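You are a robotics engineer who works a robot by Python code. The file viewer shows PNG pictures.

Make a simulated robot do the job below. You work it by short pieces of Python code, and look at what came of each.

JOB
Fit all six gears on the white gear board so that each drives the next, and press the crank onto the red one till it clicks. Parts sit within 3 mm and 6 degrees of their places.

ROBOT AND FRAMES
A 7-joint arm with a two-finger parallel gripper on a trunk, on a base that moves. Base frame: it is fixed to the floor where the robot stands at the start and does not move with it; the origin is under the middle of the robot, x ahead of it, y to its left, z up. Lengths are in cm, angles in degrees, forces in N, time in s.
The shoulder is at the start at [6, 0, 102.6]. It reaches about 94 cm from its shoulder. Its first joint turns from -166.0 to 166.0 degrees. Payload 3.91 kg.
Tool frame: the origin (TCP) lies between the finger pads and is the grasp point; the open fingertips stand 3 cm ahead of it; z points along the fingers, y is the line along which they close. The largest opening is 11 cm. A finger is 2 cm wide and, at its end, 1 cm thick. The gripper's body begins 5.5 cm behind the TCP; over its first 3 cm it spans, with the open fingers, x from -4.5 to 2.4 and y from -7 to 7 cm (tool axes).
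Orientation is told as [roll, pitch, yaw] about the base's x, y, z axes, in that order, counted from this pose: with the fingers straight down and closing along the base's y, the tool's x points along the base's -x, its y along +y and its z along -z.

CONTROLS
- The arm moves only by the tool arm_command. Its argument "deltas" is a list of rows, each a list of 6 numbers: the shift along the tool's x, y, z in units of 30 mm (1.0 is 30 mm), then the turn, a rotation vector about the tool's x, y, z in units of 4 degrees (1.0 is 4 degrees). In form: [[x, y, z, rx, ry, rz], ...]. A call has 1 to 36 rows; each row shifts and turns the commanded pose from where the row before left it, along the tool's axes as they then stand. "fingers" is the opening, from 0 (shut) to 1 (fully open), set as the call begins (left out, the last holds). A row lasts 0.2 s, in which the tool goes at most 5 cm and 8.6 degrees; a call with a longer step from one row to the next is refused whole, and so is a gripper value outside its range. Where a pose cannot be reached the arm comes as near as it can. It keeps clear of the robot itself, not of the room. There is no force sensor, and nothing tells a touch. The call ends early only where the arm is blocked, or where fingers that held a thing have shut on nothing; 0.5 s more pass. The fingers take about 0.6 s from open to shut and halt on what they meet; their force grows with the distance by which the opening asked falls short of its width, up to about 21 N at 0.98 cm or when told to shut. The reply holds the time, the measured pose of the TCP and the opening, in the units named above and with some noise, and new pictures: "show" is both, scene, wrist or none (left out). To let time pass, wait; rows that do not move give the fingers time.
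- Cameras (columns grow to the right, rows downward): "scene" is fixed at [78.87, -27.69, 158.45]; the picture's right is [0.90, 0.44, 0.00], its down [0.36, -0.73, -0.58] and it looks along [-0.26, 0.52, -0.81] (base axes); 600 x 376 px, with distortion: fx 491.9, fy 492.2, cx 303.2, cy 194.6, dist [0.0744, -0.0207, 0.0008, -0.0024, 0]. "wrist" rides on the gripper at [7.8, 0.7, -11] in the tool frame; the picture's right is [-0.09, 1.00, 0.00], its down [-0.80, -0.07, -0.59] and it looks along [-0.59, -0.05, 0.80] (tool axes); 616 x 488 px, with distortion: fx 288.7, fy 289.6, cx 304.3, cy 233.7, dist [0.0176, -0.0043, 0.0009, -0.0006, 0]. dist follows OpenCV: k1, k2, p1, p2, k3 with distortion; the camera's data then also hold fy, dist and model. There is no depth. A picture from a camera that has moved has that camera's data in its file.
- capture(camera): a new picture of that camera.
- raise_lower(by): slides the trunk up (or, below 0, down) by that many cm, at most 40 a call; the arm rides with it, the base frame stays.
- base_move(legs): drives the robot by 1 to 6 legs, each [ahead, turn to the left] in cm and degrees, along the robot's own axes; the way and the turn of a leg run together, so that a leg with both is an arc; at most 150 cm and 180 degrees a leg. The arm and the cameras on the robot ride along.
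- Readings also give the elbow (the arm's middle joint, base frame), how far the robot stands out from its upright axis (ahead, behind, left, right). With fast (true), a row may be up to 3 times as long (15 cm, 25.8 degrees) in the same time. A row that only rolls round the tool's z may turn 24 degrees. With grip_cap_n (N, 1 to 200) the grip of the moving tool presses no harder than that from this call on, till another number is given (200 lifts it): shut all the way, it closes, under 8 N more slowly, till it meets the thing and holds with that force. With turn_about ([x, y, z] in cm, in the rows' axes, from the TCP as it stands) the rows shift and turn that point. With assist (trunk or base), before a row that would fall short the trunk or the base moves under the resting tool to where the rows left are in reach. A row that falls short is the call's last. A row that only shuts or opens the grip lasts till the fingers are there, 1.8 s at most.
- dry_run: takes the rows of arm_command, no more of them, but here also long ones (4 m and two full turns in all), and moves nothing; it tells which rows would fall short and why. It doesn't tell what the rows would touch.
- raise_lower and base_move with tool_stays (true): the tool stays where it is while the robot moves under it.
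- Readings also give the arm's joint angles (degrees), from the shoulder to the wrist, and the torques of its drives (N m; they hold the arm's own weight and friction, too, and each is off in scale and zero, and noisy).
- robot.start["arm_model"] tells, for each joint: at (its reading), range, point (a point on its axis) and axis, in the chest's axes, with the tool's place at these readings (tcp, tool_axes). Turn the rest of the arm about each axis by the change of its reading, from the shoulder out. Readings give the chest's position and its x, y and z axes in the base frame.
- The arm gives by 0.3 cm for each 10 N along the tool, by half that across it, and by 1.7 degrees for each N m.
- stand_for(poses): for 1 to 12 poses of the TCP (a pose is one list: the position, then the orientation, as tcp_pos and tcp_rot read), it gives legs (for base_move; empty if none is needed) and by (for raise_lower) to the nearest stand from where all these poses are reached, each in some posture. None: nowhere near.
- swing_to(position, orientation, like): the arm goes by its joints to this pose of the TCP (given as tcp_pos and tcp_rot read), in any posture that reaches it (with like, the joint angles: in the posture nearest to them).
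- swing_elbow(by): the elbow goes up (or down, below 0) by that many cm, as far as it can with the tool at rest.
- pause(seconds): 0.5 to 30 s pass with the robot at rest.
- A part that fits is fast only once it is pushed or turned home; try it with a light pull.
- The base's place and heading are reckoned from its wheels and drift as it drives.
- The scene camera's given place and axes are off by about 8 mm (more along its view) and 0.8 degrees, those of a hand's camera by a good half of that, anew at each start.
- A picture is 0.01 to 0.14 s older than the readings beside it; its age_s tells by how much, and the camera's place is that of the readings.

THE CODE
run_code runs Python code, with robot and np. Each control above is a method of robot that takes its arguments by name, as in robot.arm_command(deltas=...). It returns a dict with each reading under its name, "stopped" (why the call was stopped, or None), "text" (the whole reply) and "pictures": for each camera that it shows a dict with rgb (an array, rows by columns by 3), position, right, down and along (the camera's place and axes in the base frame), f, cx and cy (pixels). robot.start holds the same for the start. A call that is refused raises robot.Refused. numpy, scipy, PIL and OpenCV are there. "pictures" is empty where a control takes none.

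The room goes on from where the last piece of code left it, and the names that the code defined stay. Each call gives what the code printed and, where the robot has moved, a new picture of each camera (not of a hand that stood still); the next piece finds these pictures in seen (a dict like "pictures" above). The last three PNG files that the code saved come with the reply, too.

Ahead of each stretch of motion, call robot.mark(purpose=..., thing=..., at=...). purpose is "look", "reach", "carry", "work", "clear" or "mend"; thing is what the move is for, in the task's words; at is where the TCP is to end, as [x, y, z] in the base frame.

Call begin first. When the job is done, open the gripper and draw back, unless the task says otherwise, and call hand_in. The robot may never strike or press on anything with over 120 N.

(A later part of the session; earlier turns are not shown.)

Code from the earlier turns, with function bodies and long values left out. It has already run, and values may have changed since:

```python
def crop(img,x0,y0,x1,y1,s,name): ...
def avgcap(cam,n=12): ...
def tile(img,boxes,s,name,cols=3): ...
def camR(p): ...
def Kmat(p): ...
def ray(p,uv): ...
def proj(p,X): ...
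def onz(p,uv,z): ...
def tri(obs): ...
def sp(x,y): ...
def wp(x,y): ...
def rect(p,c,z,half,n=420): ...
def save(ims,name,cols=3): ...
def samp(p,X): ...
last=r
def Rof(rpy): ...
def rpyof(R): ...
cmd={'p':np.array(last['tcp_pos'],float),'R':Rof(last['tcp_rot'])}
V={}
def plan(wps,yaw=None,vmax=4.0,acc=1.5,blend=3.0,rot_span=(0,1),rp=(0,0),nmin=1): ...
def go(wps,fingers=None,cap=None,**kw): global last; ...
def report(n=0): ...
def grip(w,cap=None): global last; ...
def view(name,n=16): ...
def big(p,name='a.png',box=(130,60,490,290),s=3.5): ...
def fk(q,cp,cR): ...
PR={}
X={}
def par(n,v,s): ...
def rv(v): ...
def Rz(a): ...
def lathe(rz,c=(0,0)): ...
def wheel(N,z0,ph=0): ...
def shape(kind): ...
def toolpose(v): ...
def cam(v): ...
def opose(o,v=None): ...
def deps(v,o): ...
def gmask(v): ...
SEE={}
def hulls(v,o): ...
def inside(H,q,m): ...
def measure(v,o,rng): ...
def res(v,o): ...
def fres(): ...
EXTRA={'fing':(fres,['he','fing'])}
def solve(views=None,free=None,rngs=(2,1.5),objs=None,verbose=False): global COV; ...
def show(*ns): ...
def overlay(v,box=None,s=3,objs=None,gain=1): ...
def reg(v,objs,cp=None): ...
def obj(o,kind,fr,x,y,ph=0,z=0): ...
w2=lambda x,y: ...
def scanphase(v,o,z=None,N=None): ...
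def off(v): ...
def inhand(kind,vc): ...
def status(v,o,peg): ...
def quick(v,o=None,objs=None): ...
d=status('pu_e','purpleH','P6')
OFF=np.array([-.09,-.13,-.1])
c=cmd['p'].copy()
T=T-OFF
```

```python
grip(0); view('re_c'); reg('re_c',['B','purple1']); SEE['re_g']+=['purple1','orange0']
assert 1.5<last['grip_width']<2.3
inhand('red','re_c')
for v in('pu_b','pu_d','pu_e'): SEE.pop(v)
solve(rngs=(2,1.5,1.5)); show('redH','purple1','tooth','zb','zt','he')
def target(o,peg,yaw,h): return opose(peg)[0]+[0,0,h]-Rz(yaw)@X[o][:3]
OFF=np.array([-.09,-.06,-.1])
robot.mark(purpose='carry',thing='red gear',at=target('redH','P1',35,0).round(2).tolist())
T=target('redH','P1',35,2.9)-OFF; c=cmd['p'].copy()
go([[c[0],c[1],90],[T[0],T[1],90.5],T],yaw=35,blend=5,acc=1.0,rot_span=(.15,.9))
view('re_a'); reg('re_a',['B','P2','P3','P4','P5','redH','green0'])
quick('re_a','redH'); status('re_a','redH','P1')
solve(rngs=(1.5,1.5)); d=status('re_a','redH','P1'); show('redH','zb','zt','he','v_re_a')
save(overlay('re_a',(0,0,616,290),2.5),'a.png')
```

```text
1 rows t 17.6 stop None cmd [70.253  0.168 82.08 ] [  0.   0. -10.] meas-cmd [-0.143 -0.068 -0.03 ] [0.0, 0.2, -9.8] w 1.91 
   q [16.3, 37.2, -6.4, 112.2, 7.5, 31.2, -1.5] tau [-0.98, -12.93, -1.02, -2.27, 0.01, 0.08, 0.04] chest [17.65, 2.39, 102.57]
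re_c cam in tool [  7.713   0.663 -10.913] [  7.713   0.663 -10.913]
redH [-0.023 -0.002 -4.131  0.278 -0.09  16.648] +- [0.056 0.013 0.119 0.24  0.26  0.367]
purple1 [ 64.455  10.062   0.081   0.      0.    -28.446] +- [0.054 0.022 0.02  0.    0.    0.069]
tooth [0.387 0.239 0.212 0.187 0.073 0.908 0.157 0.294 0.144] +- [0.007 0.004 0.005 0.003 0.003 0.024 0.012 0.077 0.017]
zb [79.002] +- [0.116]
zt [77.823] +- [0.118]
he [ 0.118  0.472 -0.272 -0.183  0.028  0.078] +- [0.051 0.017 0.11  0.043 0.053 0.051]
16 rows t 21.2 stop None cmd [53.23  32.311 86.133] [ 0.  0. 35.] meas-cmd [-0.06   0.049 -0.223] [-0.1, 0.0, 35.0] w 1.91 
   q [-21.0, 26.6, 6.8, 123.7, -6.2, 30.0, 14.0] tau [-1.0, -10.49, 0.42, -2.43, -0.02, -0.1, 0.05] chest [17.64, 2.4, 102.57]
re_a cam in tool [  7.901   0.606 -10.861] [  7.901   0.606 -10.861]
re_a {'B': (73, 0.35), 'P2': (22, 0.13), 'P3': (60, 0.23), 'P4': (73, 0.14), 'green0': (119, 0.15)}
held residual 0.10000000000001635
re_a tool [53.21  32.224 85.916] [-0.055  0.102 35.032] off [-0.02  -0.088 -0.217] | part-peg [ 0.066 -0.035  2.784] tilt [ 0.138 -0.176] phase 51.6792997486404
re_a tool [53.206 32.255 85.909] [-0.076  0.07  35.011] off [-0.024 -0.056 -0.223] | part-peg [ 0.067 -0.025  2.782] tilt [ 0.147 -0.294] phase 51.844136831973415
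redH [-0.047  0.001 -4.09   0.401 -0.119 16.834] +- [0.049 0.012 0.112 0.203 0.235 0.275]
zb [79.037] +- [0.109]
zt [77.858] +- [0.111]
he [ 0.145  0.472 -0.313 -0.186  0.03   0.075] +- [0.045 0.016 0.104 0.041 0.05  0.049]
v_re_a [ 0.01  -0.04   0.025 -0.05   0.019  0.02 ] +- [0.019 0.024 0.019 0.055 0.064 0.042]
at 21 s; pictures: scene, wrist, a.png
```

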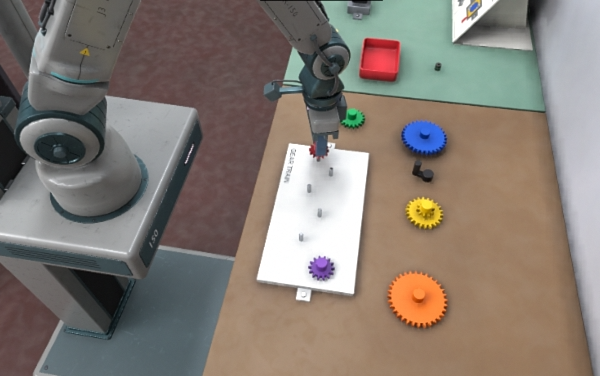

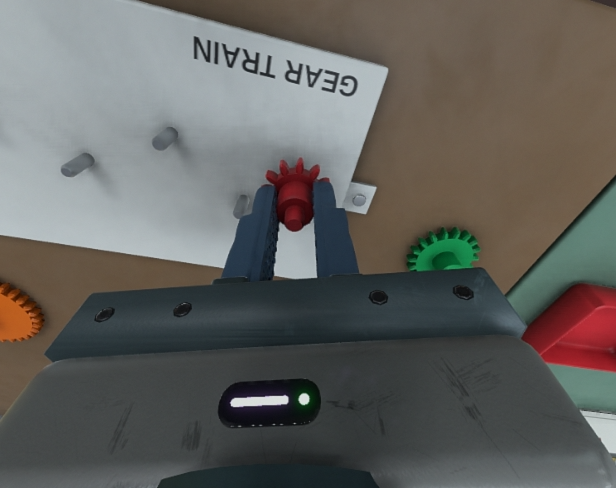

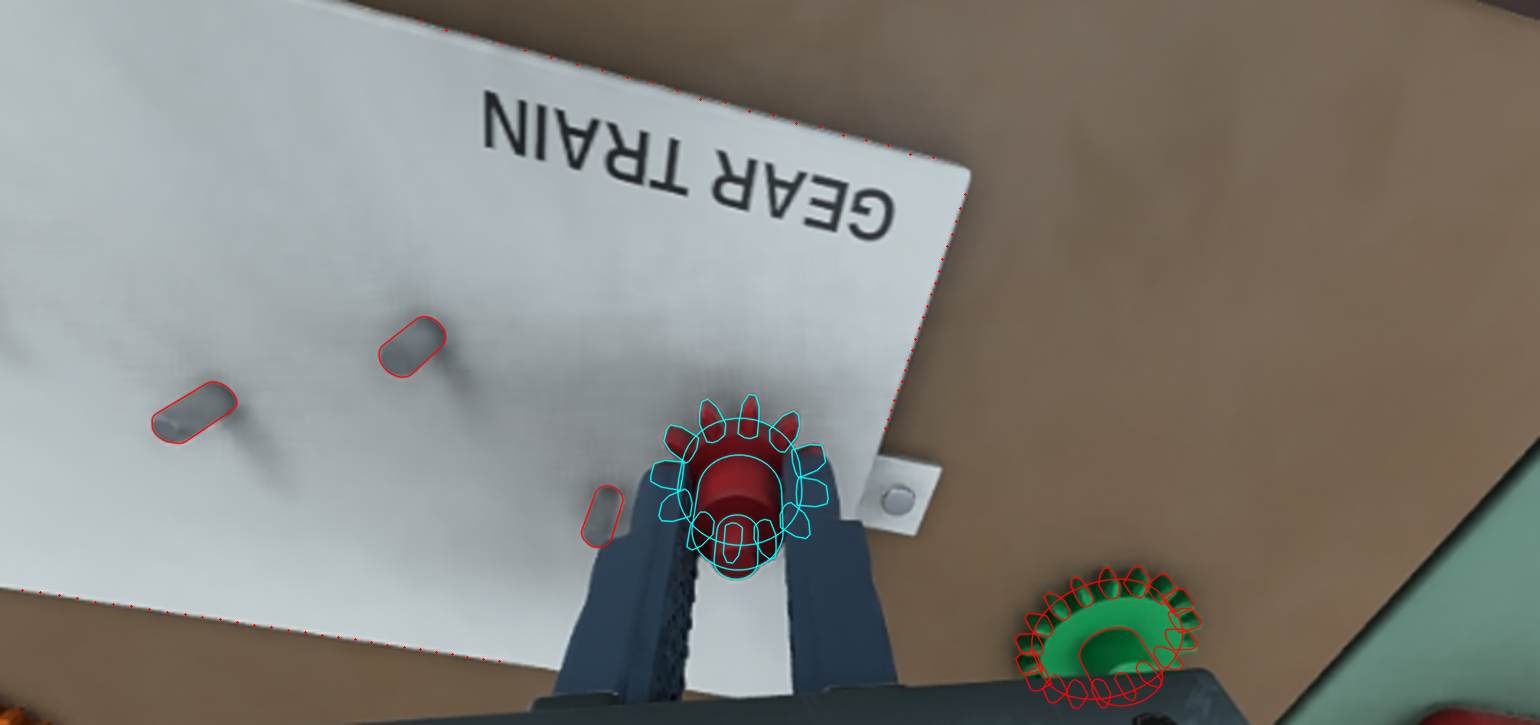

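```python
def step(v,o,peg,objs):
    view(v,10); reg(v,objs+[o]); quick(v,o); d=status(v,o,peg)
    ok=np.median(np.abs(res(v,o)))<.5 and off(v)[2]<.06
    SEEX[v]=SEE.pop(v); return d,ok
SEEX={}
c=cmd['p'].copy(); e=np.array([-.05,.01,0])
go([c+e+[0,0,-.4],c+e+[0,0,-1.3]],vmax=.4,acc=.5,blend=.2)
d,ok=step('re_d','redH','P1',['B','P2','P3','P4'])
if ok:
    go([cmd['p']+[0,0,-d[2]]],vmax=.6,acc=.5)
    d,ok=step('re_e','redH','P1',['B','P2','P3','P4'])
```

```text
5 rows t 22.5 stop None cmd [53.18  32.321 84.833] [ 0.  0. 35.] meas-cmd [-0.11  -0.051 -0.173] [0.1, -0.2, 35.0] w 1.91 
   q [-21.3, 28.0, 6.5, 124.2, -6.5, 27.8, 14.2] tau [0.68, -10.03, 0.11, -1.21, -0.1, 0.86, -0.01] chest [17.66, 2.43, 102.57]
re_d cam in tool [  7.872   0.699 -10.956] [  7.872   0.699 -10.956]
re_d {'B': (70, 0.19), 'P2': (10, 0.91), 'P3': (65, 0.17), 'P4': (80, 0.06)}
held residual 0.10000000000008413
re_d tool [53.119 32.251 84.709] [ 0.101 -0.239 35.052] off [-0.061 -0.07  -0.124] | part-peg [-0.01  -0.005  1.581] tilt [-0.005 -0.617] phase 51.88570278615331
4 rows t 23.5 stop None cmd [53.18  32.321 83.252] [ 0.  0. 35.] meas-cmd [-0.11  -0.121  0.008] [0.0, -0.1, 35.0] w 1.91 
   q [-21.7, 30.0, 6.0, 124.3, -6.9, 25.9, 14.6] tau [0.12, -10.42, -0.48, -1.21, -0.21, 0.79, 0.05] chest [17.65, 2.43, 102.57]
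re_e cam in tool [  7.915   0.733 -10.904] [  7.915   0.733 -10.904]
re_e {'B': (58, 0.28), 'P3': (71, 0.19), 'P4': (90, 0.06)}
held residual 0.14999999999992542
re_e tool [53.14  32.277 83.264] [ 0.069 -0.151 34.973] off [-0.04  -0.044  0.013] | part-peg [0.007 0.015 0.137] tilt [ 0.048 -0.54 ] phase 51.80605837388317
at 24 s; pictures: scene, wrist
```

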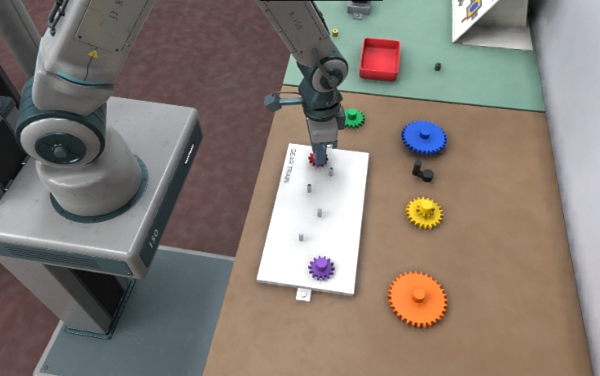

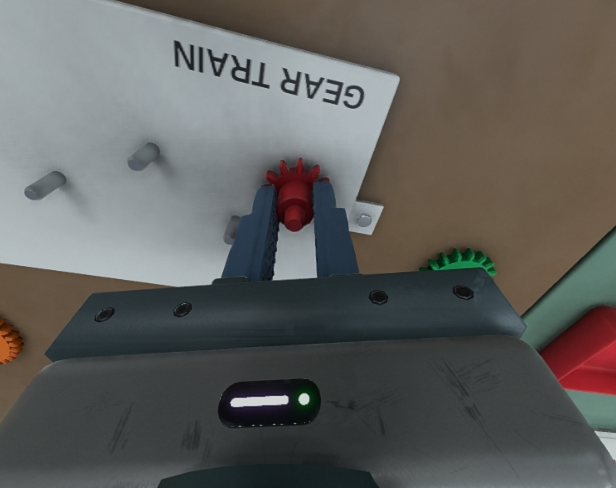

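```python
def release(v,kind,peg,ph,objs,w=4.0):
    robot.mark(purpose='clear',thing=kind+' gear',at=(cmd['p']+[0,0,5]).round(2).tolist())
    grip(w); view(v); o=kind+'1'; obj(o,kind,'zb',*X[peg][:2],ph); PR[o][1][2]=.3
    reg(v,objs+[o]); solve(views=[v],free=['v_'+v,o],rngs=(3,2,1.5),verbose=True); show(o); print('vs peg',X[o][:3]-X[peg][:3])
release('re_f','red','P1',51.8,['B','P3','P4'])
save(overlay('re_f',(180,120,400,260),5),'a.png')
if abs(X['red1'][2])<.25:
    OFF=np.array([-.07,-.06,-.13])
    T=np.r_[X['green0'][:2]+[.04,0],82.0]; c=cmd['p'].copy()
    robot.mark(purpose='reach',thing='green gear',at=T.round(2).tolist())
    T=T-OFF
    go([[c[0],c[1],90],[T[0],T[1],89.5],T],yaw=35,vmax=3.5,acc=1.0,blend=3.5)
    view('gr_g'); reg('gr_g',['B','green0'])
    solve(views=['gr_g'],free=['v_gr_g'],rngs=(4,3,2,1.5),verbose=True)
    print(toolpose('gr_g')[0]-opose('green0')[0],off('gr_g'))
    save(overlay('gr_g',(0,0,616,290),2.5),'b.png')
```

```text
1 rows t 24.1 stop None cmd [53.18  32.321 83.252] [ 0.  0. 35.] meas-cmd [ 0.    -0.081 -0.102] [0.0, -0.1, 35.0] w 4.0 
   q [-21.8, 30.1, 6.0, 124.3, -6.9, 25.8, 14.7] tau [-0.66, -11.42, 0.82, -1.84, 0.11, 0.11, 0.02] chest [17.64, 2.4, 102.56]
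re_f cam in tool [  7.918   0.747 -10.834] [  7.918   0.747 -10.834]
re_f {'B': (56, 0.17), 'P3': (70, 0.25), 'P4': (91, 0.06), 'red1': (211, 0.16)}
red1 [53.133 32.273  0.039  0.     0.    51.587] +- [0.029 0.015 0.055 0.    0.    0.13 ]
vs peg [0.033 0.027 0.039]
12 rows t 26.8 stop None cmd [54.295 47.045 82.13 ] [ 0.  0. 35.] meas-cmd [-0.165 -0.065 -0.17 ] [0.0, -0.1, 35.0] w 4.0 
   q [-32.9, 42.8, 6.6, 100.1, -7.4, 37.4, 25.2] tau [-0.54, -14.8, 0.88, -2.5, 0.02, -0.1, 0.03] chest [17.65, 2.41, 102.56]
gr_g cam in tool [  7.901   0.736 -10.784] [  7.901   0.736 -10.784]
gr_g {'B': (34, 0.14), 'green0': (228, 0.29)}
[-0.05  -0.038  4.081] [-0.16  -0.098 -0.192]
at 27 s; pictures: scene, wrist, a.png, b.png
```

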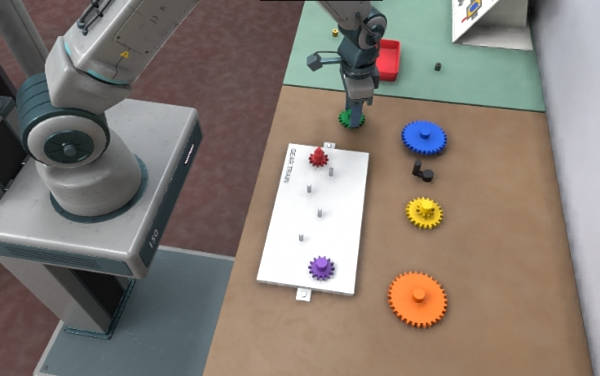

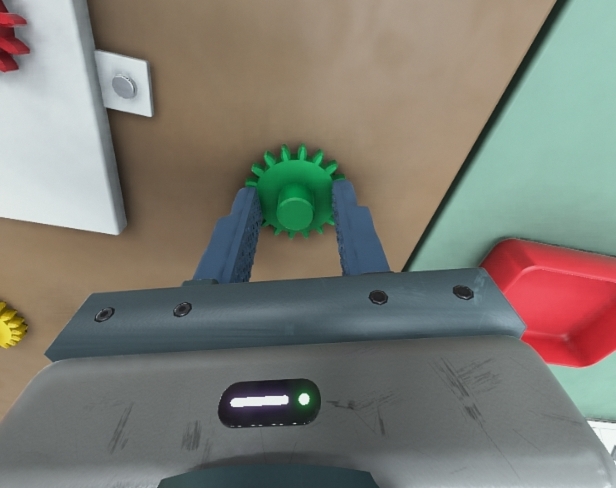

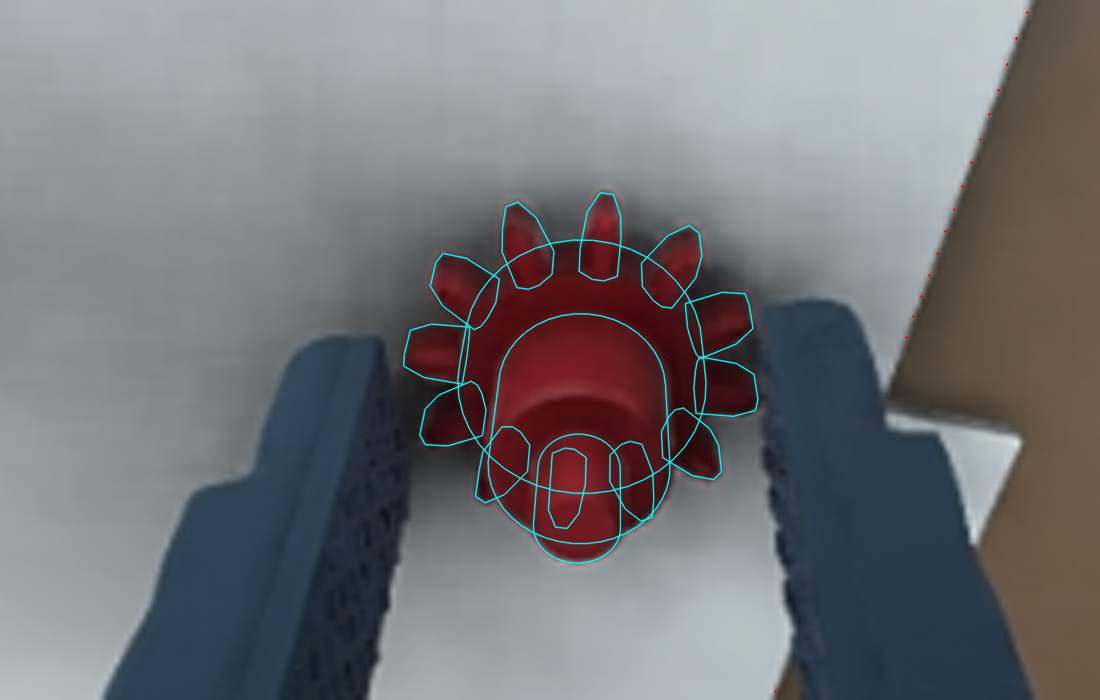

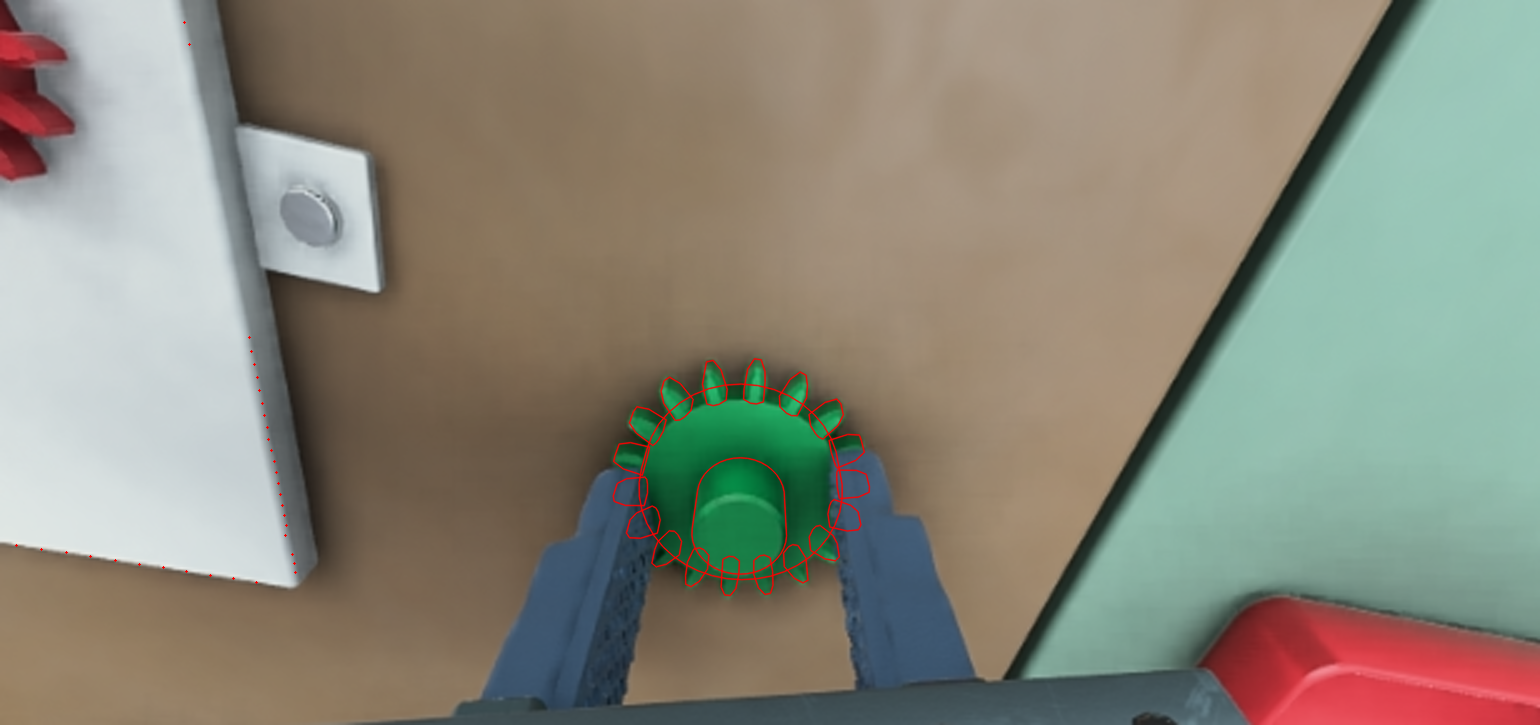

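```python
grip(0); view('gr_c'); reg('gr_c',['B'])
assert 1.5<last['grip_width']<2.3
inhand('green','gr_c')
def tie(o,peg): EXTRA['tie'+o]=((lambda:(X[o][:2]-X[peg][:2])/.03),[o,peg])
tie('purple1','P6'); tie('red1','P1')
solve(rngs=(2,1.5,1.5)); show('greenH','red1','P1','P2','he')
def theta(a,b): d=X[b][:2]-X[a][:2]; return np.degrees(np.arctan2(d[1],d[0]))
def meshphase(pa,phA,NA,pb,NB):
    th=theta(pa,pb); uA=(th-phA)*NA/360; return th+180-(.5-uA)*360/NB
def near(x,ref,per): return ref+(x-ref+per/2)%per-per/2
ph=meshphase('P1',X['red1'][5],12,'P2',18); yaw=near(ph-X['greenH'][5],5,20); print('yaw',yaw)
OFF=np.array([-.05,-.1,-.15])
robot.mark(purpose='carry',thing='green gear',at=target('greenH','P2',yaw,0).round(2).tolist())
T=target('greenH','P2',yaw,2.8)-OFF; c=cmd['p'].copy()
go([[c[0],c[1],89.5],[T[0],T[1],90],T],yaw=yaw,blend=4,acc=1.0,rot_span=(.15,.9))
view('gr_a'); reg('gr_a',['B','P3','P4','P5','greenH','red1'])
quick('gr_a','greenH'); status('gr_a','greenH','P2')
solve(rngs=(1.5,1.5)); d=status('gr_a','greenH','P2'); show('greenH','red1','zb','zt','he','v_gr_a'); print('want',meshphase('P1',X['red1'][5],12,'P2',18)%20)
save(overlay('gr_a',(0,0,616,290),2.5),'a.png')
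```

```text
1 rows t 27.4 stop None cmd [54.295 47.045 82.13 ] [ 0.  0. 35.] meas-cmd [-0.165 -0.055 -0.16 ] [0.0, -0.1, 35.0] w 1.91 
   q [-33.0, 42.8, 6.5, 100.1, -7.4, 37.4, 25.2] tau [-0.58, -14.54, 1.04, -2.37, 0.07, -0.06, 0.01] chest [17.64, 2.41, 102.57]
gr_c cam in tool [  7.904   0.75  -10.784] [  7.904   0.75  -10.784]
greenH [  0.035  -0.004  -4.06    0.025  -0.37  -32.833] +- [0.043 0.01  0.104 0.246 0.235 0.116]
red1 [53.098 32.269  0.082  0.     0.    51.584] +- [0.044 0.022 0.046 0.    0.    0.136]
P1 [53.086 32.254  0.     0.     0.     0.   ] +- [0.041 0.02  0.    0.    0.    0.   ]
P2 [57.016 29.976  0.     0.     0.     0.   ] +- [0.042 0.019 0.    0.    0.    0.   ]
he [ 0.147  0.469 -0.339 -0.196  0.073  0.054] +- [0.038 0.015 0.096 0.037 0.046 0.043]
yaw -1.7122195938971458
11 rows t 29.9 stop None cmd [57.031 30.081 86.052] [ 0.     0.    -1.712] meas-cmd [-0.341 -0.211 -0.162] [0.2, 0.0, -1.7] w 1.9 
   q [-23.0, 27.6, -2.2, 121.4, 2.2, 30.9, 37.4] tau [0.41, -10.87, 0.21, -2.32, 0.09, -0.08, -0.04] chest [17.64, 2.4, 102.57]
gr_a cam in tool [  7.882   0.675 -10.988] [  7.882   0.675 -10.988]
gr_a {'B': (50, 0.13), 'P3': (58, 0.17), 'P4': (59, 0.1), 'P5': (68, 0.07), 'red1': (286, 0.14)}
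held residual 0.20000000000000867
gr_a tool [56.783 29.988 85.907] [ 0.163 -0.057 -1.684] off [-0.248 -0.093 -0.145] | part-peg [-0.194  0.018  2.805] tilt [-0.432 -0.175] phase -34.518952650494015
gr_a tool [56.784 29.98  85.914] [ 0.165 -0.039 -1.709] off [-0.247 -0.101 -0.138] | part-peg [-0.184  0.02   2.817] tilt [ 0.026 -0.163] phase -34.623127674911245
greenH [  0.021  -0.004  -4.027  -0.002   0.07  -32.914] +- [0.04  0.01  0.101 0.202 0.188 0.085]
red1 [53.09  32.268  0.053  0.     0.    51.647] +- [0.039 0.018 0.03  0.    0.    0.082]
zb [79.07] +- [0.1]
zt [77.895] +- [0.101]
he [ 0.169  0.471 -0.36  -0.194  0.056  0.048] +- [0.037 0.014 0.095 0.035 0.045 0.042]
v_gr_a [ 0.05   0.086 -0.009 -0.005 -0.032 -0.015] +- [0.015 0.017 0.018 0.053 0.068 0.039]
want 5.383098016953312
at 30 s; pictures: scene, wrist, a.png
```

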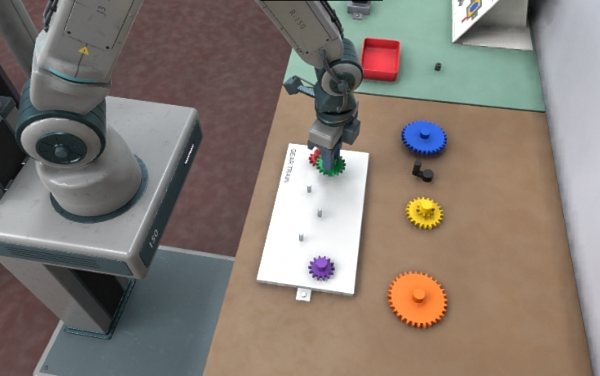

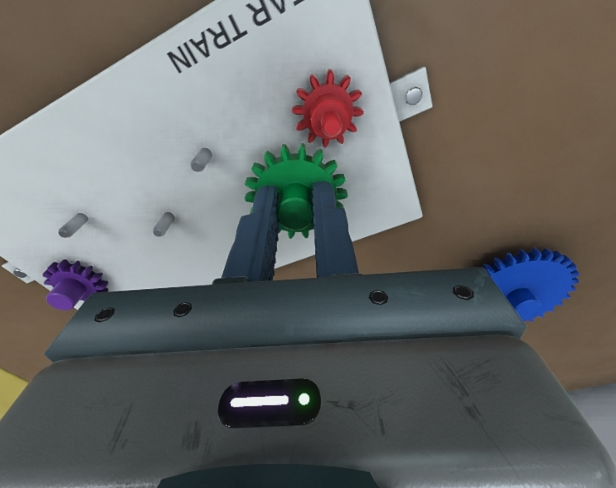

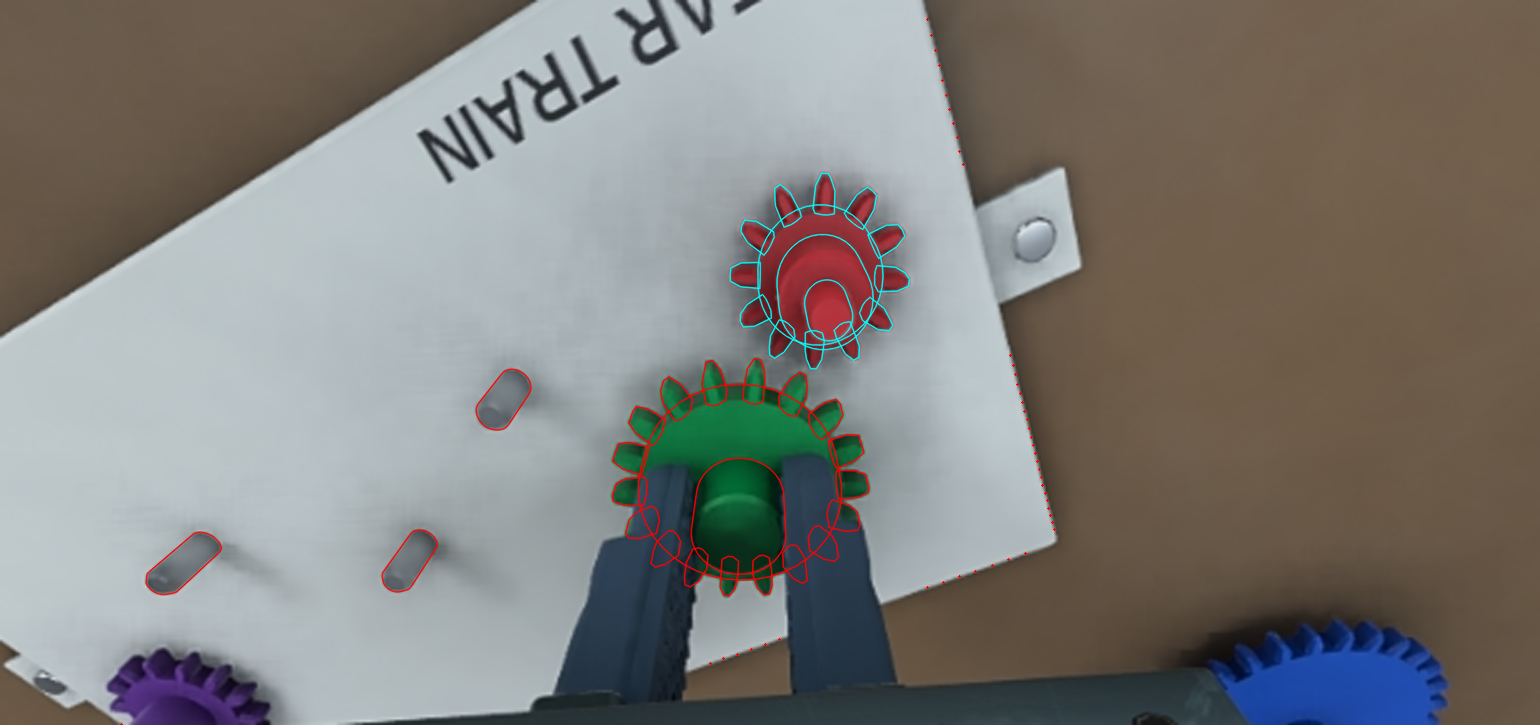

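```python
ob=['B','P3','P4','P5','red1']
go([cmd['p']+[.17,-.02,-.5]],vmax=.4,acc=.5)
d,ok=step('gr_b','greenH','P2',ob)
if np.linalg.norm(d[:2])<.1:
    c=cmd['p'].copy(); e=np.r_[-(d[:2]-[.02,0])*.7,0]
    go([c+e+[0,0,-.15],c+e+[0,0,-.85]],vmax=.4,acc=.5,blend=.1)
    d,ok=step('gr_d','greenH','P2',ob)
    if ok:
        go([cmd['p']+[0,0,.05-d[2]]],vmax=.5,acc=.5)
        d,ok=step('gr_e','greenH','P2',ob); big(V['gr_e'],'a.png',(200,80,420,260),5)
```

```text
3 rows t 31.0 stop None cmd [57.201 30.061 85.552] [ 0.     0.    -1.712] meas-cmd [-0.121 -0.251 -0.282] [0.3, 0.0, -1.6] w 1.9 
   q [-22.6, 28.5, -2.1, 121.2, 2.2, 30.2, 37.0] tau [-0.25, -11.39, 0.04, -2.14, 0.14, -0.03, 0.0] chest [17.65, 2.39, 102.57]
gr_b cam in tool [  8.023   0.784 -11.116] [  8.023   0.784 -11.116]
gr_b {'B': (47, 0.09), 'P3': (60, 0.08), 'P4': (61, 0.1), 'P5': (71, 0.08), 'red1': (294, 0.16)}
held residual 0.20000000000007032
gr_b tool [57.072 29.904 85.317] [ 0.203 -0.016 -1.647] off [-0.129 -0.158 -0.235] | part-peg [ 0.103 -0.054  2.22 ] tilt [ 0.048 -0.202] phase -34.56063389539965
at 31 s; pictures: scene, wrist
```

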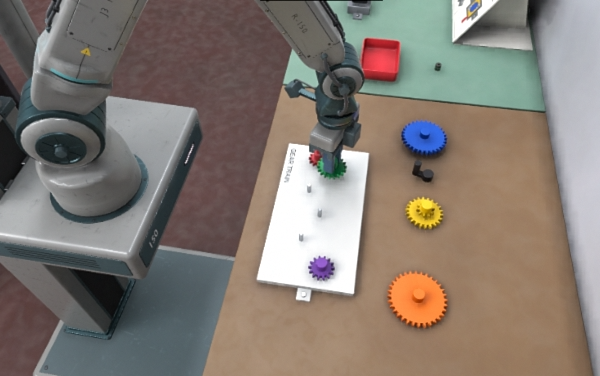

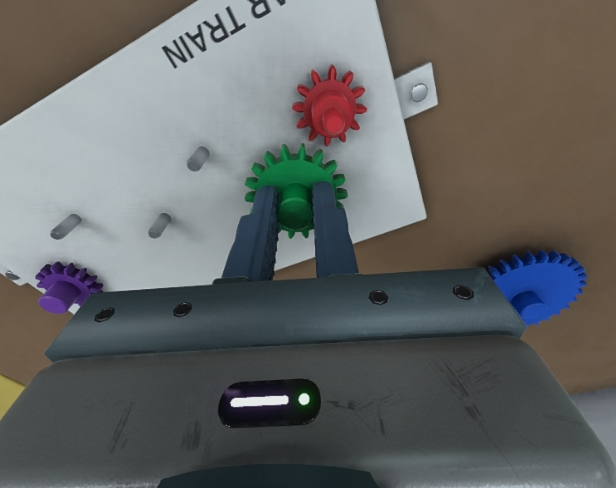

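```python
c=cmd['p'].copy(); e=np.array([-.05,.02,0])
go([c+e+[0,0,-.1],c+e+[0,0,-.85]],vmax=.4,acc=.4,blend=.1)
d,ok=step('gr_d','greenH','P2',ob)
if ok:
    go([cmd['p']+[0,0,.05-d[2]]],vmax=.5,acc=.5)
    d,ok=step('gr_e','greenH','P2',ob); big(V['gr_e'],'a.png',(200,80,420,260),5)
```

```text
4 rows t 32.1 stop None cmd [57.151 30.081 84.702] [ 0.     0.    -1.712] meas-cmd [-0.251 -0.021 -0.102] [0.2, 0.0, -1.6] w 1.9 
   q [-22.6, 29.5, -2.0, 121.3, 2.3, 29.2, 37.1] tau [-0.73, -11.25, -0.34, -2.34, -0.02, 0.04, 0.03] chest [17.65, 2.41, 102.56]
gr_d cam in tool [  7.847   0.549 -10.808] [  7.847   0.549 -10.808]
gr_d {'B': (44, 0.07), 'P3': (63, 0.07), 'P4': (64, 0.1), 'P5': (75, 0.06), 'red1': (304, 0.16)}
held residual 0.200000000000098
gr_d tool [57.012 29.977 84.556] [ 0.184  0.005 -1.663] off [-0.139 -0.105 -0.146] | part-peg [0.041 0.017 1.459] tilt [ 0.07  -0.184] phase -34.576849366731196
4 rows t 33.1 stop None cmd [57.151 30.081 83.293] [ 0.     0.    -1.712] meas-cmd [-0.181 -0.091 -0.073] [0.2, 0.1, -1.6] w 1.9 
   q [-22.5, 31.2, -1.9, 121.3, 2.5, 27.6, 36.9] tau [1.17, -11.49, -0.94, -2.74, -0.08, -0.93, -0.02] chest [17.62, 2.4, 102.57]
gr_e cam in tool [  7.99    0.666 -11.084] [  7.99    0.666 -11.084]
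gr_e {'B': (41, 0.07), 'P3': (70, 0.08), 'P4': (70, 0.09), 'P5': (82, 0.08), 'red1': (284, 0.12)}
held residual 0.20000000000002885
gr_e tool [57.016 29.997 83.278] [ 0.118  0.12  -1.647] off [-0.135 -0.084 -0.015] | part-peg [0.037 0.033 0.181] tilt [ 0.186 -0.121] phase -34.56116474225148
at 33 s; pictures: scene, wrist, a.png
```

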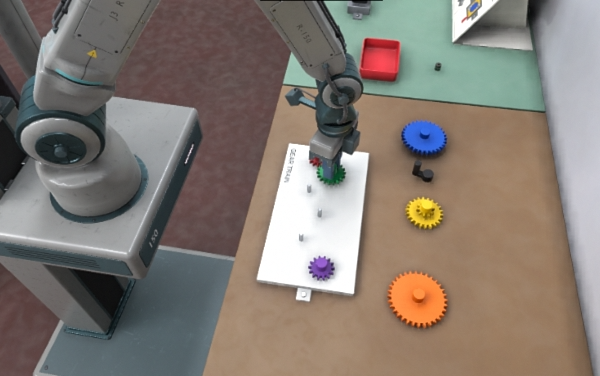

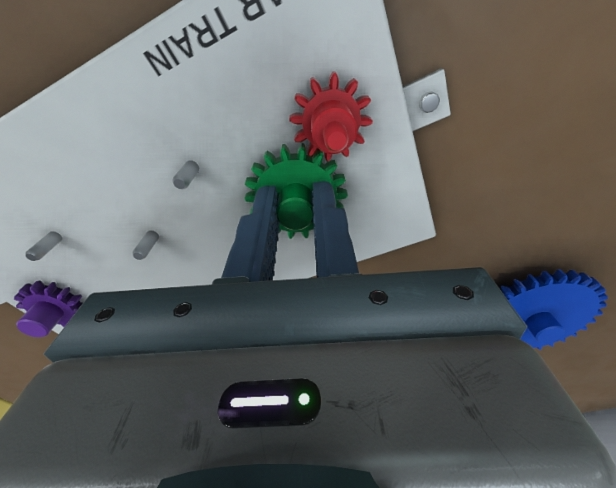

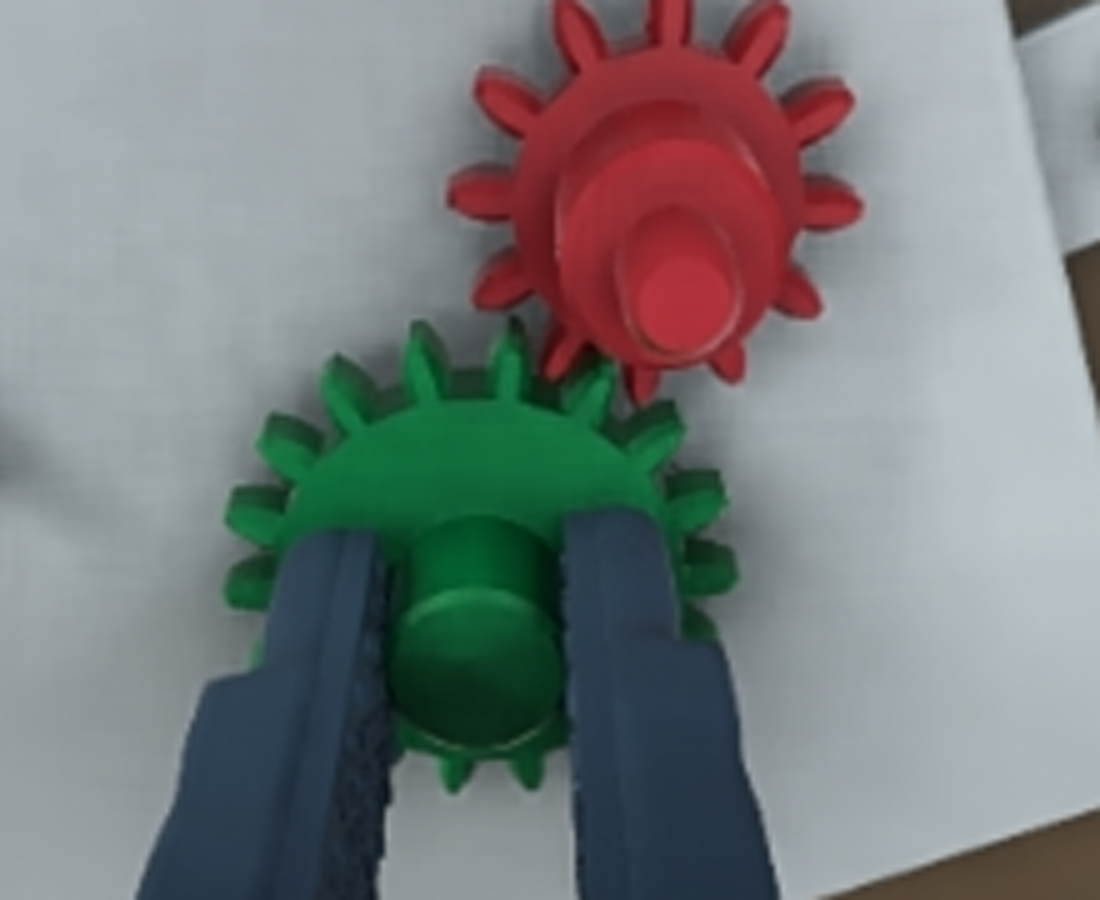

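```python
release('gr_f','green','P2',-34.56,ob); tie('green1','P2')
for v in('gr_a','gr_f'): SEE[v].append('blue0')
SEE['pu_a'].append('yellow0'); SEE['pu_f'].append('yellow0')
print([scanphase(v,'yellow0') for v in('sc0','w1','pu_o')],[scanphase(v,'blue0') for v in('sc0','w1','gr_a','gr_f')])
solve(free=['yellow0','blue0','orange0','s_yellow','s_blue'],objs=['yellow0','blue0','orange0'],rngs=(3,2,2,1.5,1.5),verbose=False)
show('yellow0','s_yellow','blue0','s_blue','orange0')
save([overlay('pu_o',(485,155,605,255),5,gain=1.3),overlay('pu_a',(496,190,616,290),5,gain=1.3),overlay('gr_f',(496,260,616,360),5,gain=1.3),overlay('gr_a',(470,235,590,335),5,gain=1.3)],'a.png',2)
save([rect(cam(v),X['yellow0'],X['zt'][0]+z,4.2,560)*1.2 for v in('pu_o','pu_a') for z in(.9,2.05)],'b.png',2)
```

```text
1 rows t 33.7 stop None cmd [57.151 30.081 83.293] [ 0.     0.    -1.712] meas-cmd [-0.031 -0.031 -0.043] [0.1, 0.2, -1.6] w 3.98 
   q [-22.4, 31.4, -1.8, 121.1, 2.5, 27.7, 36.8] tau [-0.89, -11.76, -0.31, -1.82, -0.04, -0.11, 0.06] chest [17.64, 2.4, 102.56]
gr_f cam in tool [  7.849   0.631 -11.002] [  7.849   0.631 -11.002]
gr_f {'B': (35, 0.13), 'P3': (69, 0.05), 'P4': (70, 0.09), 'P5': (83, 0.07), 'red1': (282, 0.15), 'green1': (219, 0.14)}
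green1 [ 57.013  29.985  -0.001   0.      0.    -34.569] +- [0.02  0.006 0.041 0.    0.    0.08 ]
vs peg [ 0.02   0.018 -0.001]
[(np.float64(-0.9656889428821972), np.float64(3.071940802051208)), (np.float64(-0.5921375372337795), np.float64(2.3124217027082863)), (np.float64(-1.0058039063283923), np.float64(0.8590038846648461))] [(np.float64(-3.144818727278375), np.float64(2.524770836052368)), (np.float64(-3.7420330742939973), np.float64(3.9529726779822174)), (np.float64(-3.8593078153882145), np.float64(0.58383310936119)), (np.float64(5.882389465628588), np.float64(0.40557346190536164))]
yellow0 [76.596 30.066  0.     0.     0.    -1.516] +- [0.005 0.005 0.    0.    0.    0.088]
s_yellow [1.067 3.54  1.    0.   ] +- [ 0.015  0.017  0.2   20.   ]
blue0 [70.318 47.722  0.     0.     0.    -3.483] +- [0.015 0.015 0.    0.    0.    0.076]
s_blue [1.   3.6  1.18] +- [0.1   0.4   0.014]
orange0 [81.179 12.818  0.     0.     0.    -0.052] +- [0.005 0.005 0.    0.    0.    0.061]
at 34 s; pictures: scene, wrist, a.png, b.png
```

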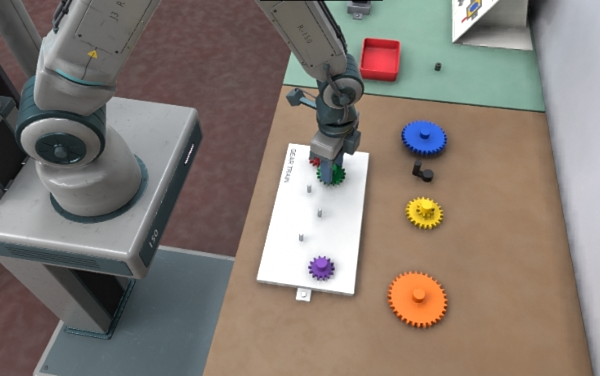

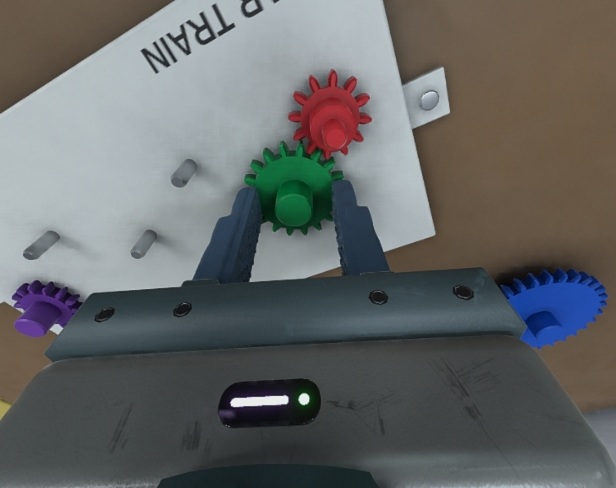

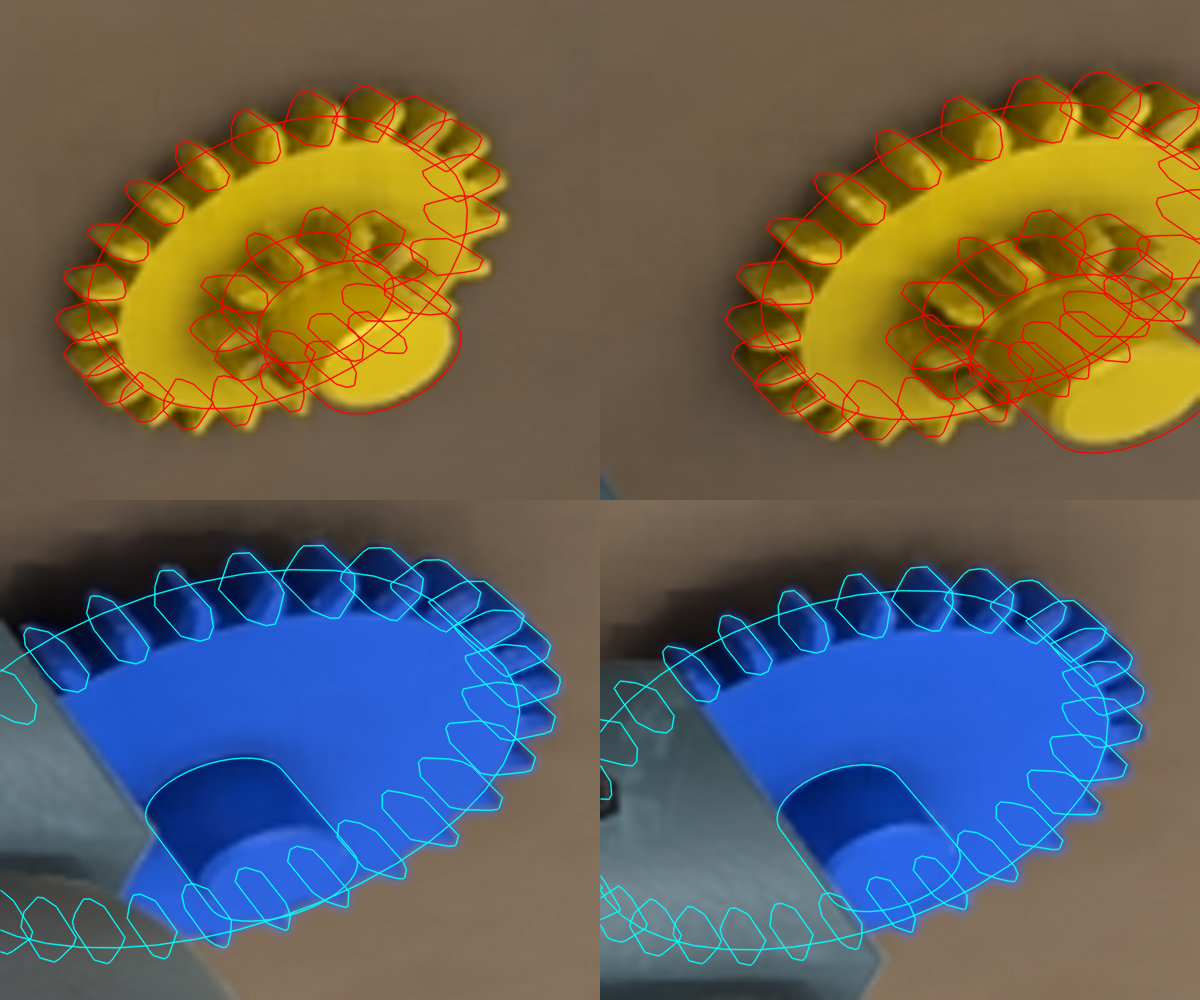

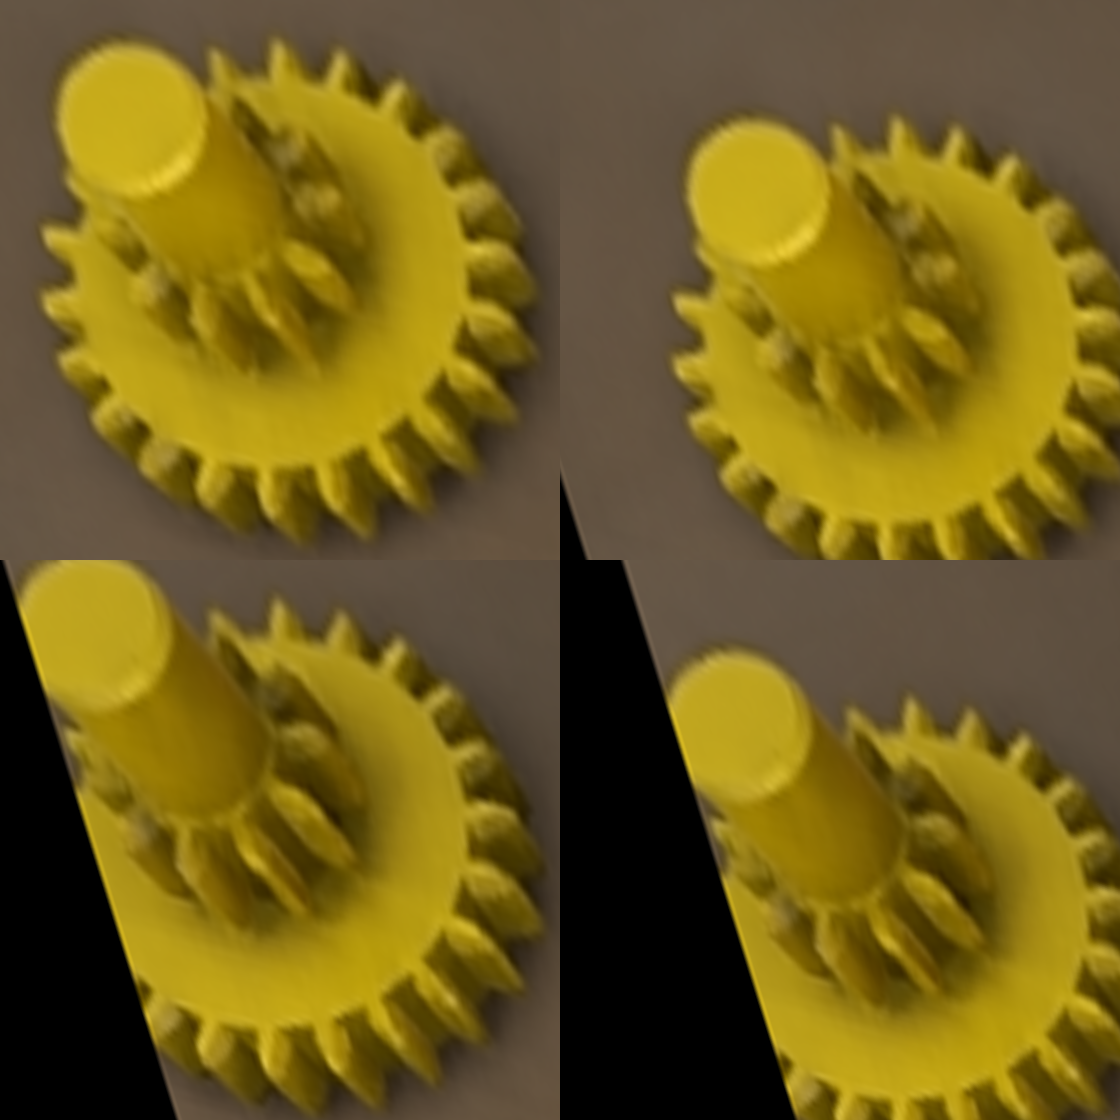

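```python
for v in SEE:
    if 'yellow0' in SEE[v]: SEE[v].remove('yellow0')
par('s_yellow',[.95,3.6,1.15,0],[.03,.1,.05,20]); par('s_blue',[.95,3.6,1.15],[.03,.1,.1]); par('s_orange',[.95,2.5],[.03,.1])
OFF=np.array([-.13,-.09,-.15])
T=np.array([76.68,30.15,83.2]); c=cmd['p'].copy()
robot.mark(purpose='reach',thing='yellow gear',at=T.round(2).tolist())
T=T-OFF
go([[c[0],c[1],89.5],[T[0],T[1],89.5],T],yaw=8,vmax=3.5,acc=1.0,blend=3.5)
view('ye_g'); reg('ye_g',['B','yellow0'])
solve(views=['ye_g'],free=['v_ye_g','yellow0'],rngs=(3,2,1.5),verbose=True); show('yellow0')
print(toolpose('ye_g')[0]-opose('yellow0')[0],off('ye_g'))
save(overlay('ye_g',(220,120,560,290),4),'a.png')
save([rect(cam('ye_g'),X['yellow0'],X['zt'][0]+z,4.2,640) for z in(.9,2.05)],'b.png',2)
```

```text
12 rows t 36.5 stop None cmd [76.81 30.24 83.35] [0. 0. 8.] meas-cmd [-0.22 -0.16 -0.21] [0.1, 0.0, 7.9] w 3.98 
   q [-9.6, 48.7, -0.5, 84.3, 0.6, 47.0, 17.5] tau [-0.67, -15.9, 0.03, -3.12, 0.05, -0.09, 0.06] chest [17.65, 2.4, 102.57]
ye_g cam in tool [  7.753   0.459 -10.979] [  7.753   0.459 -10.979]
ye_g {'yellow0': (272, 0.38)}
yellow0 [76.603 30.125  0.     0.     0.    -1.691] +- [0.043 0.041 0.    0.    0.    0.106]
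[ 0.077 -0.17   5.267] [-0.13  -0.285 -0.189]
at 36 s; pictures: scene, wrist, a.png, b.png
```

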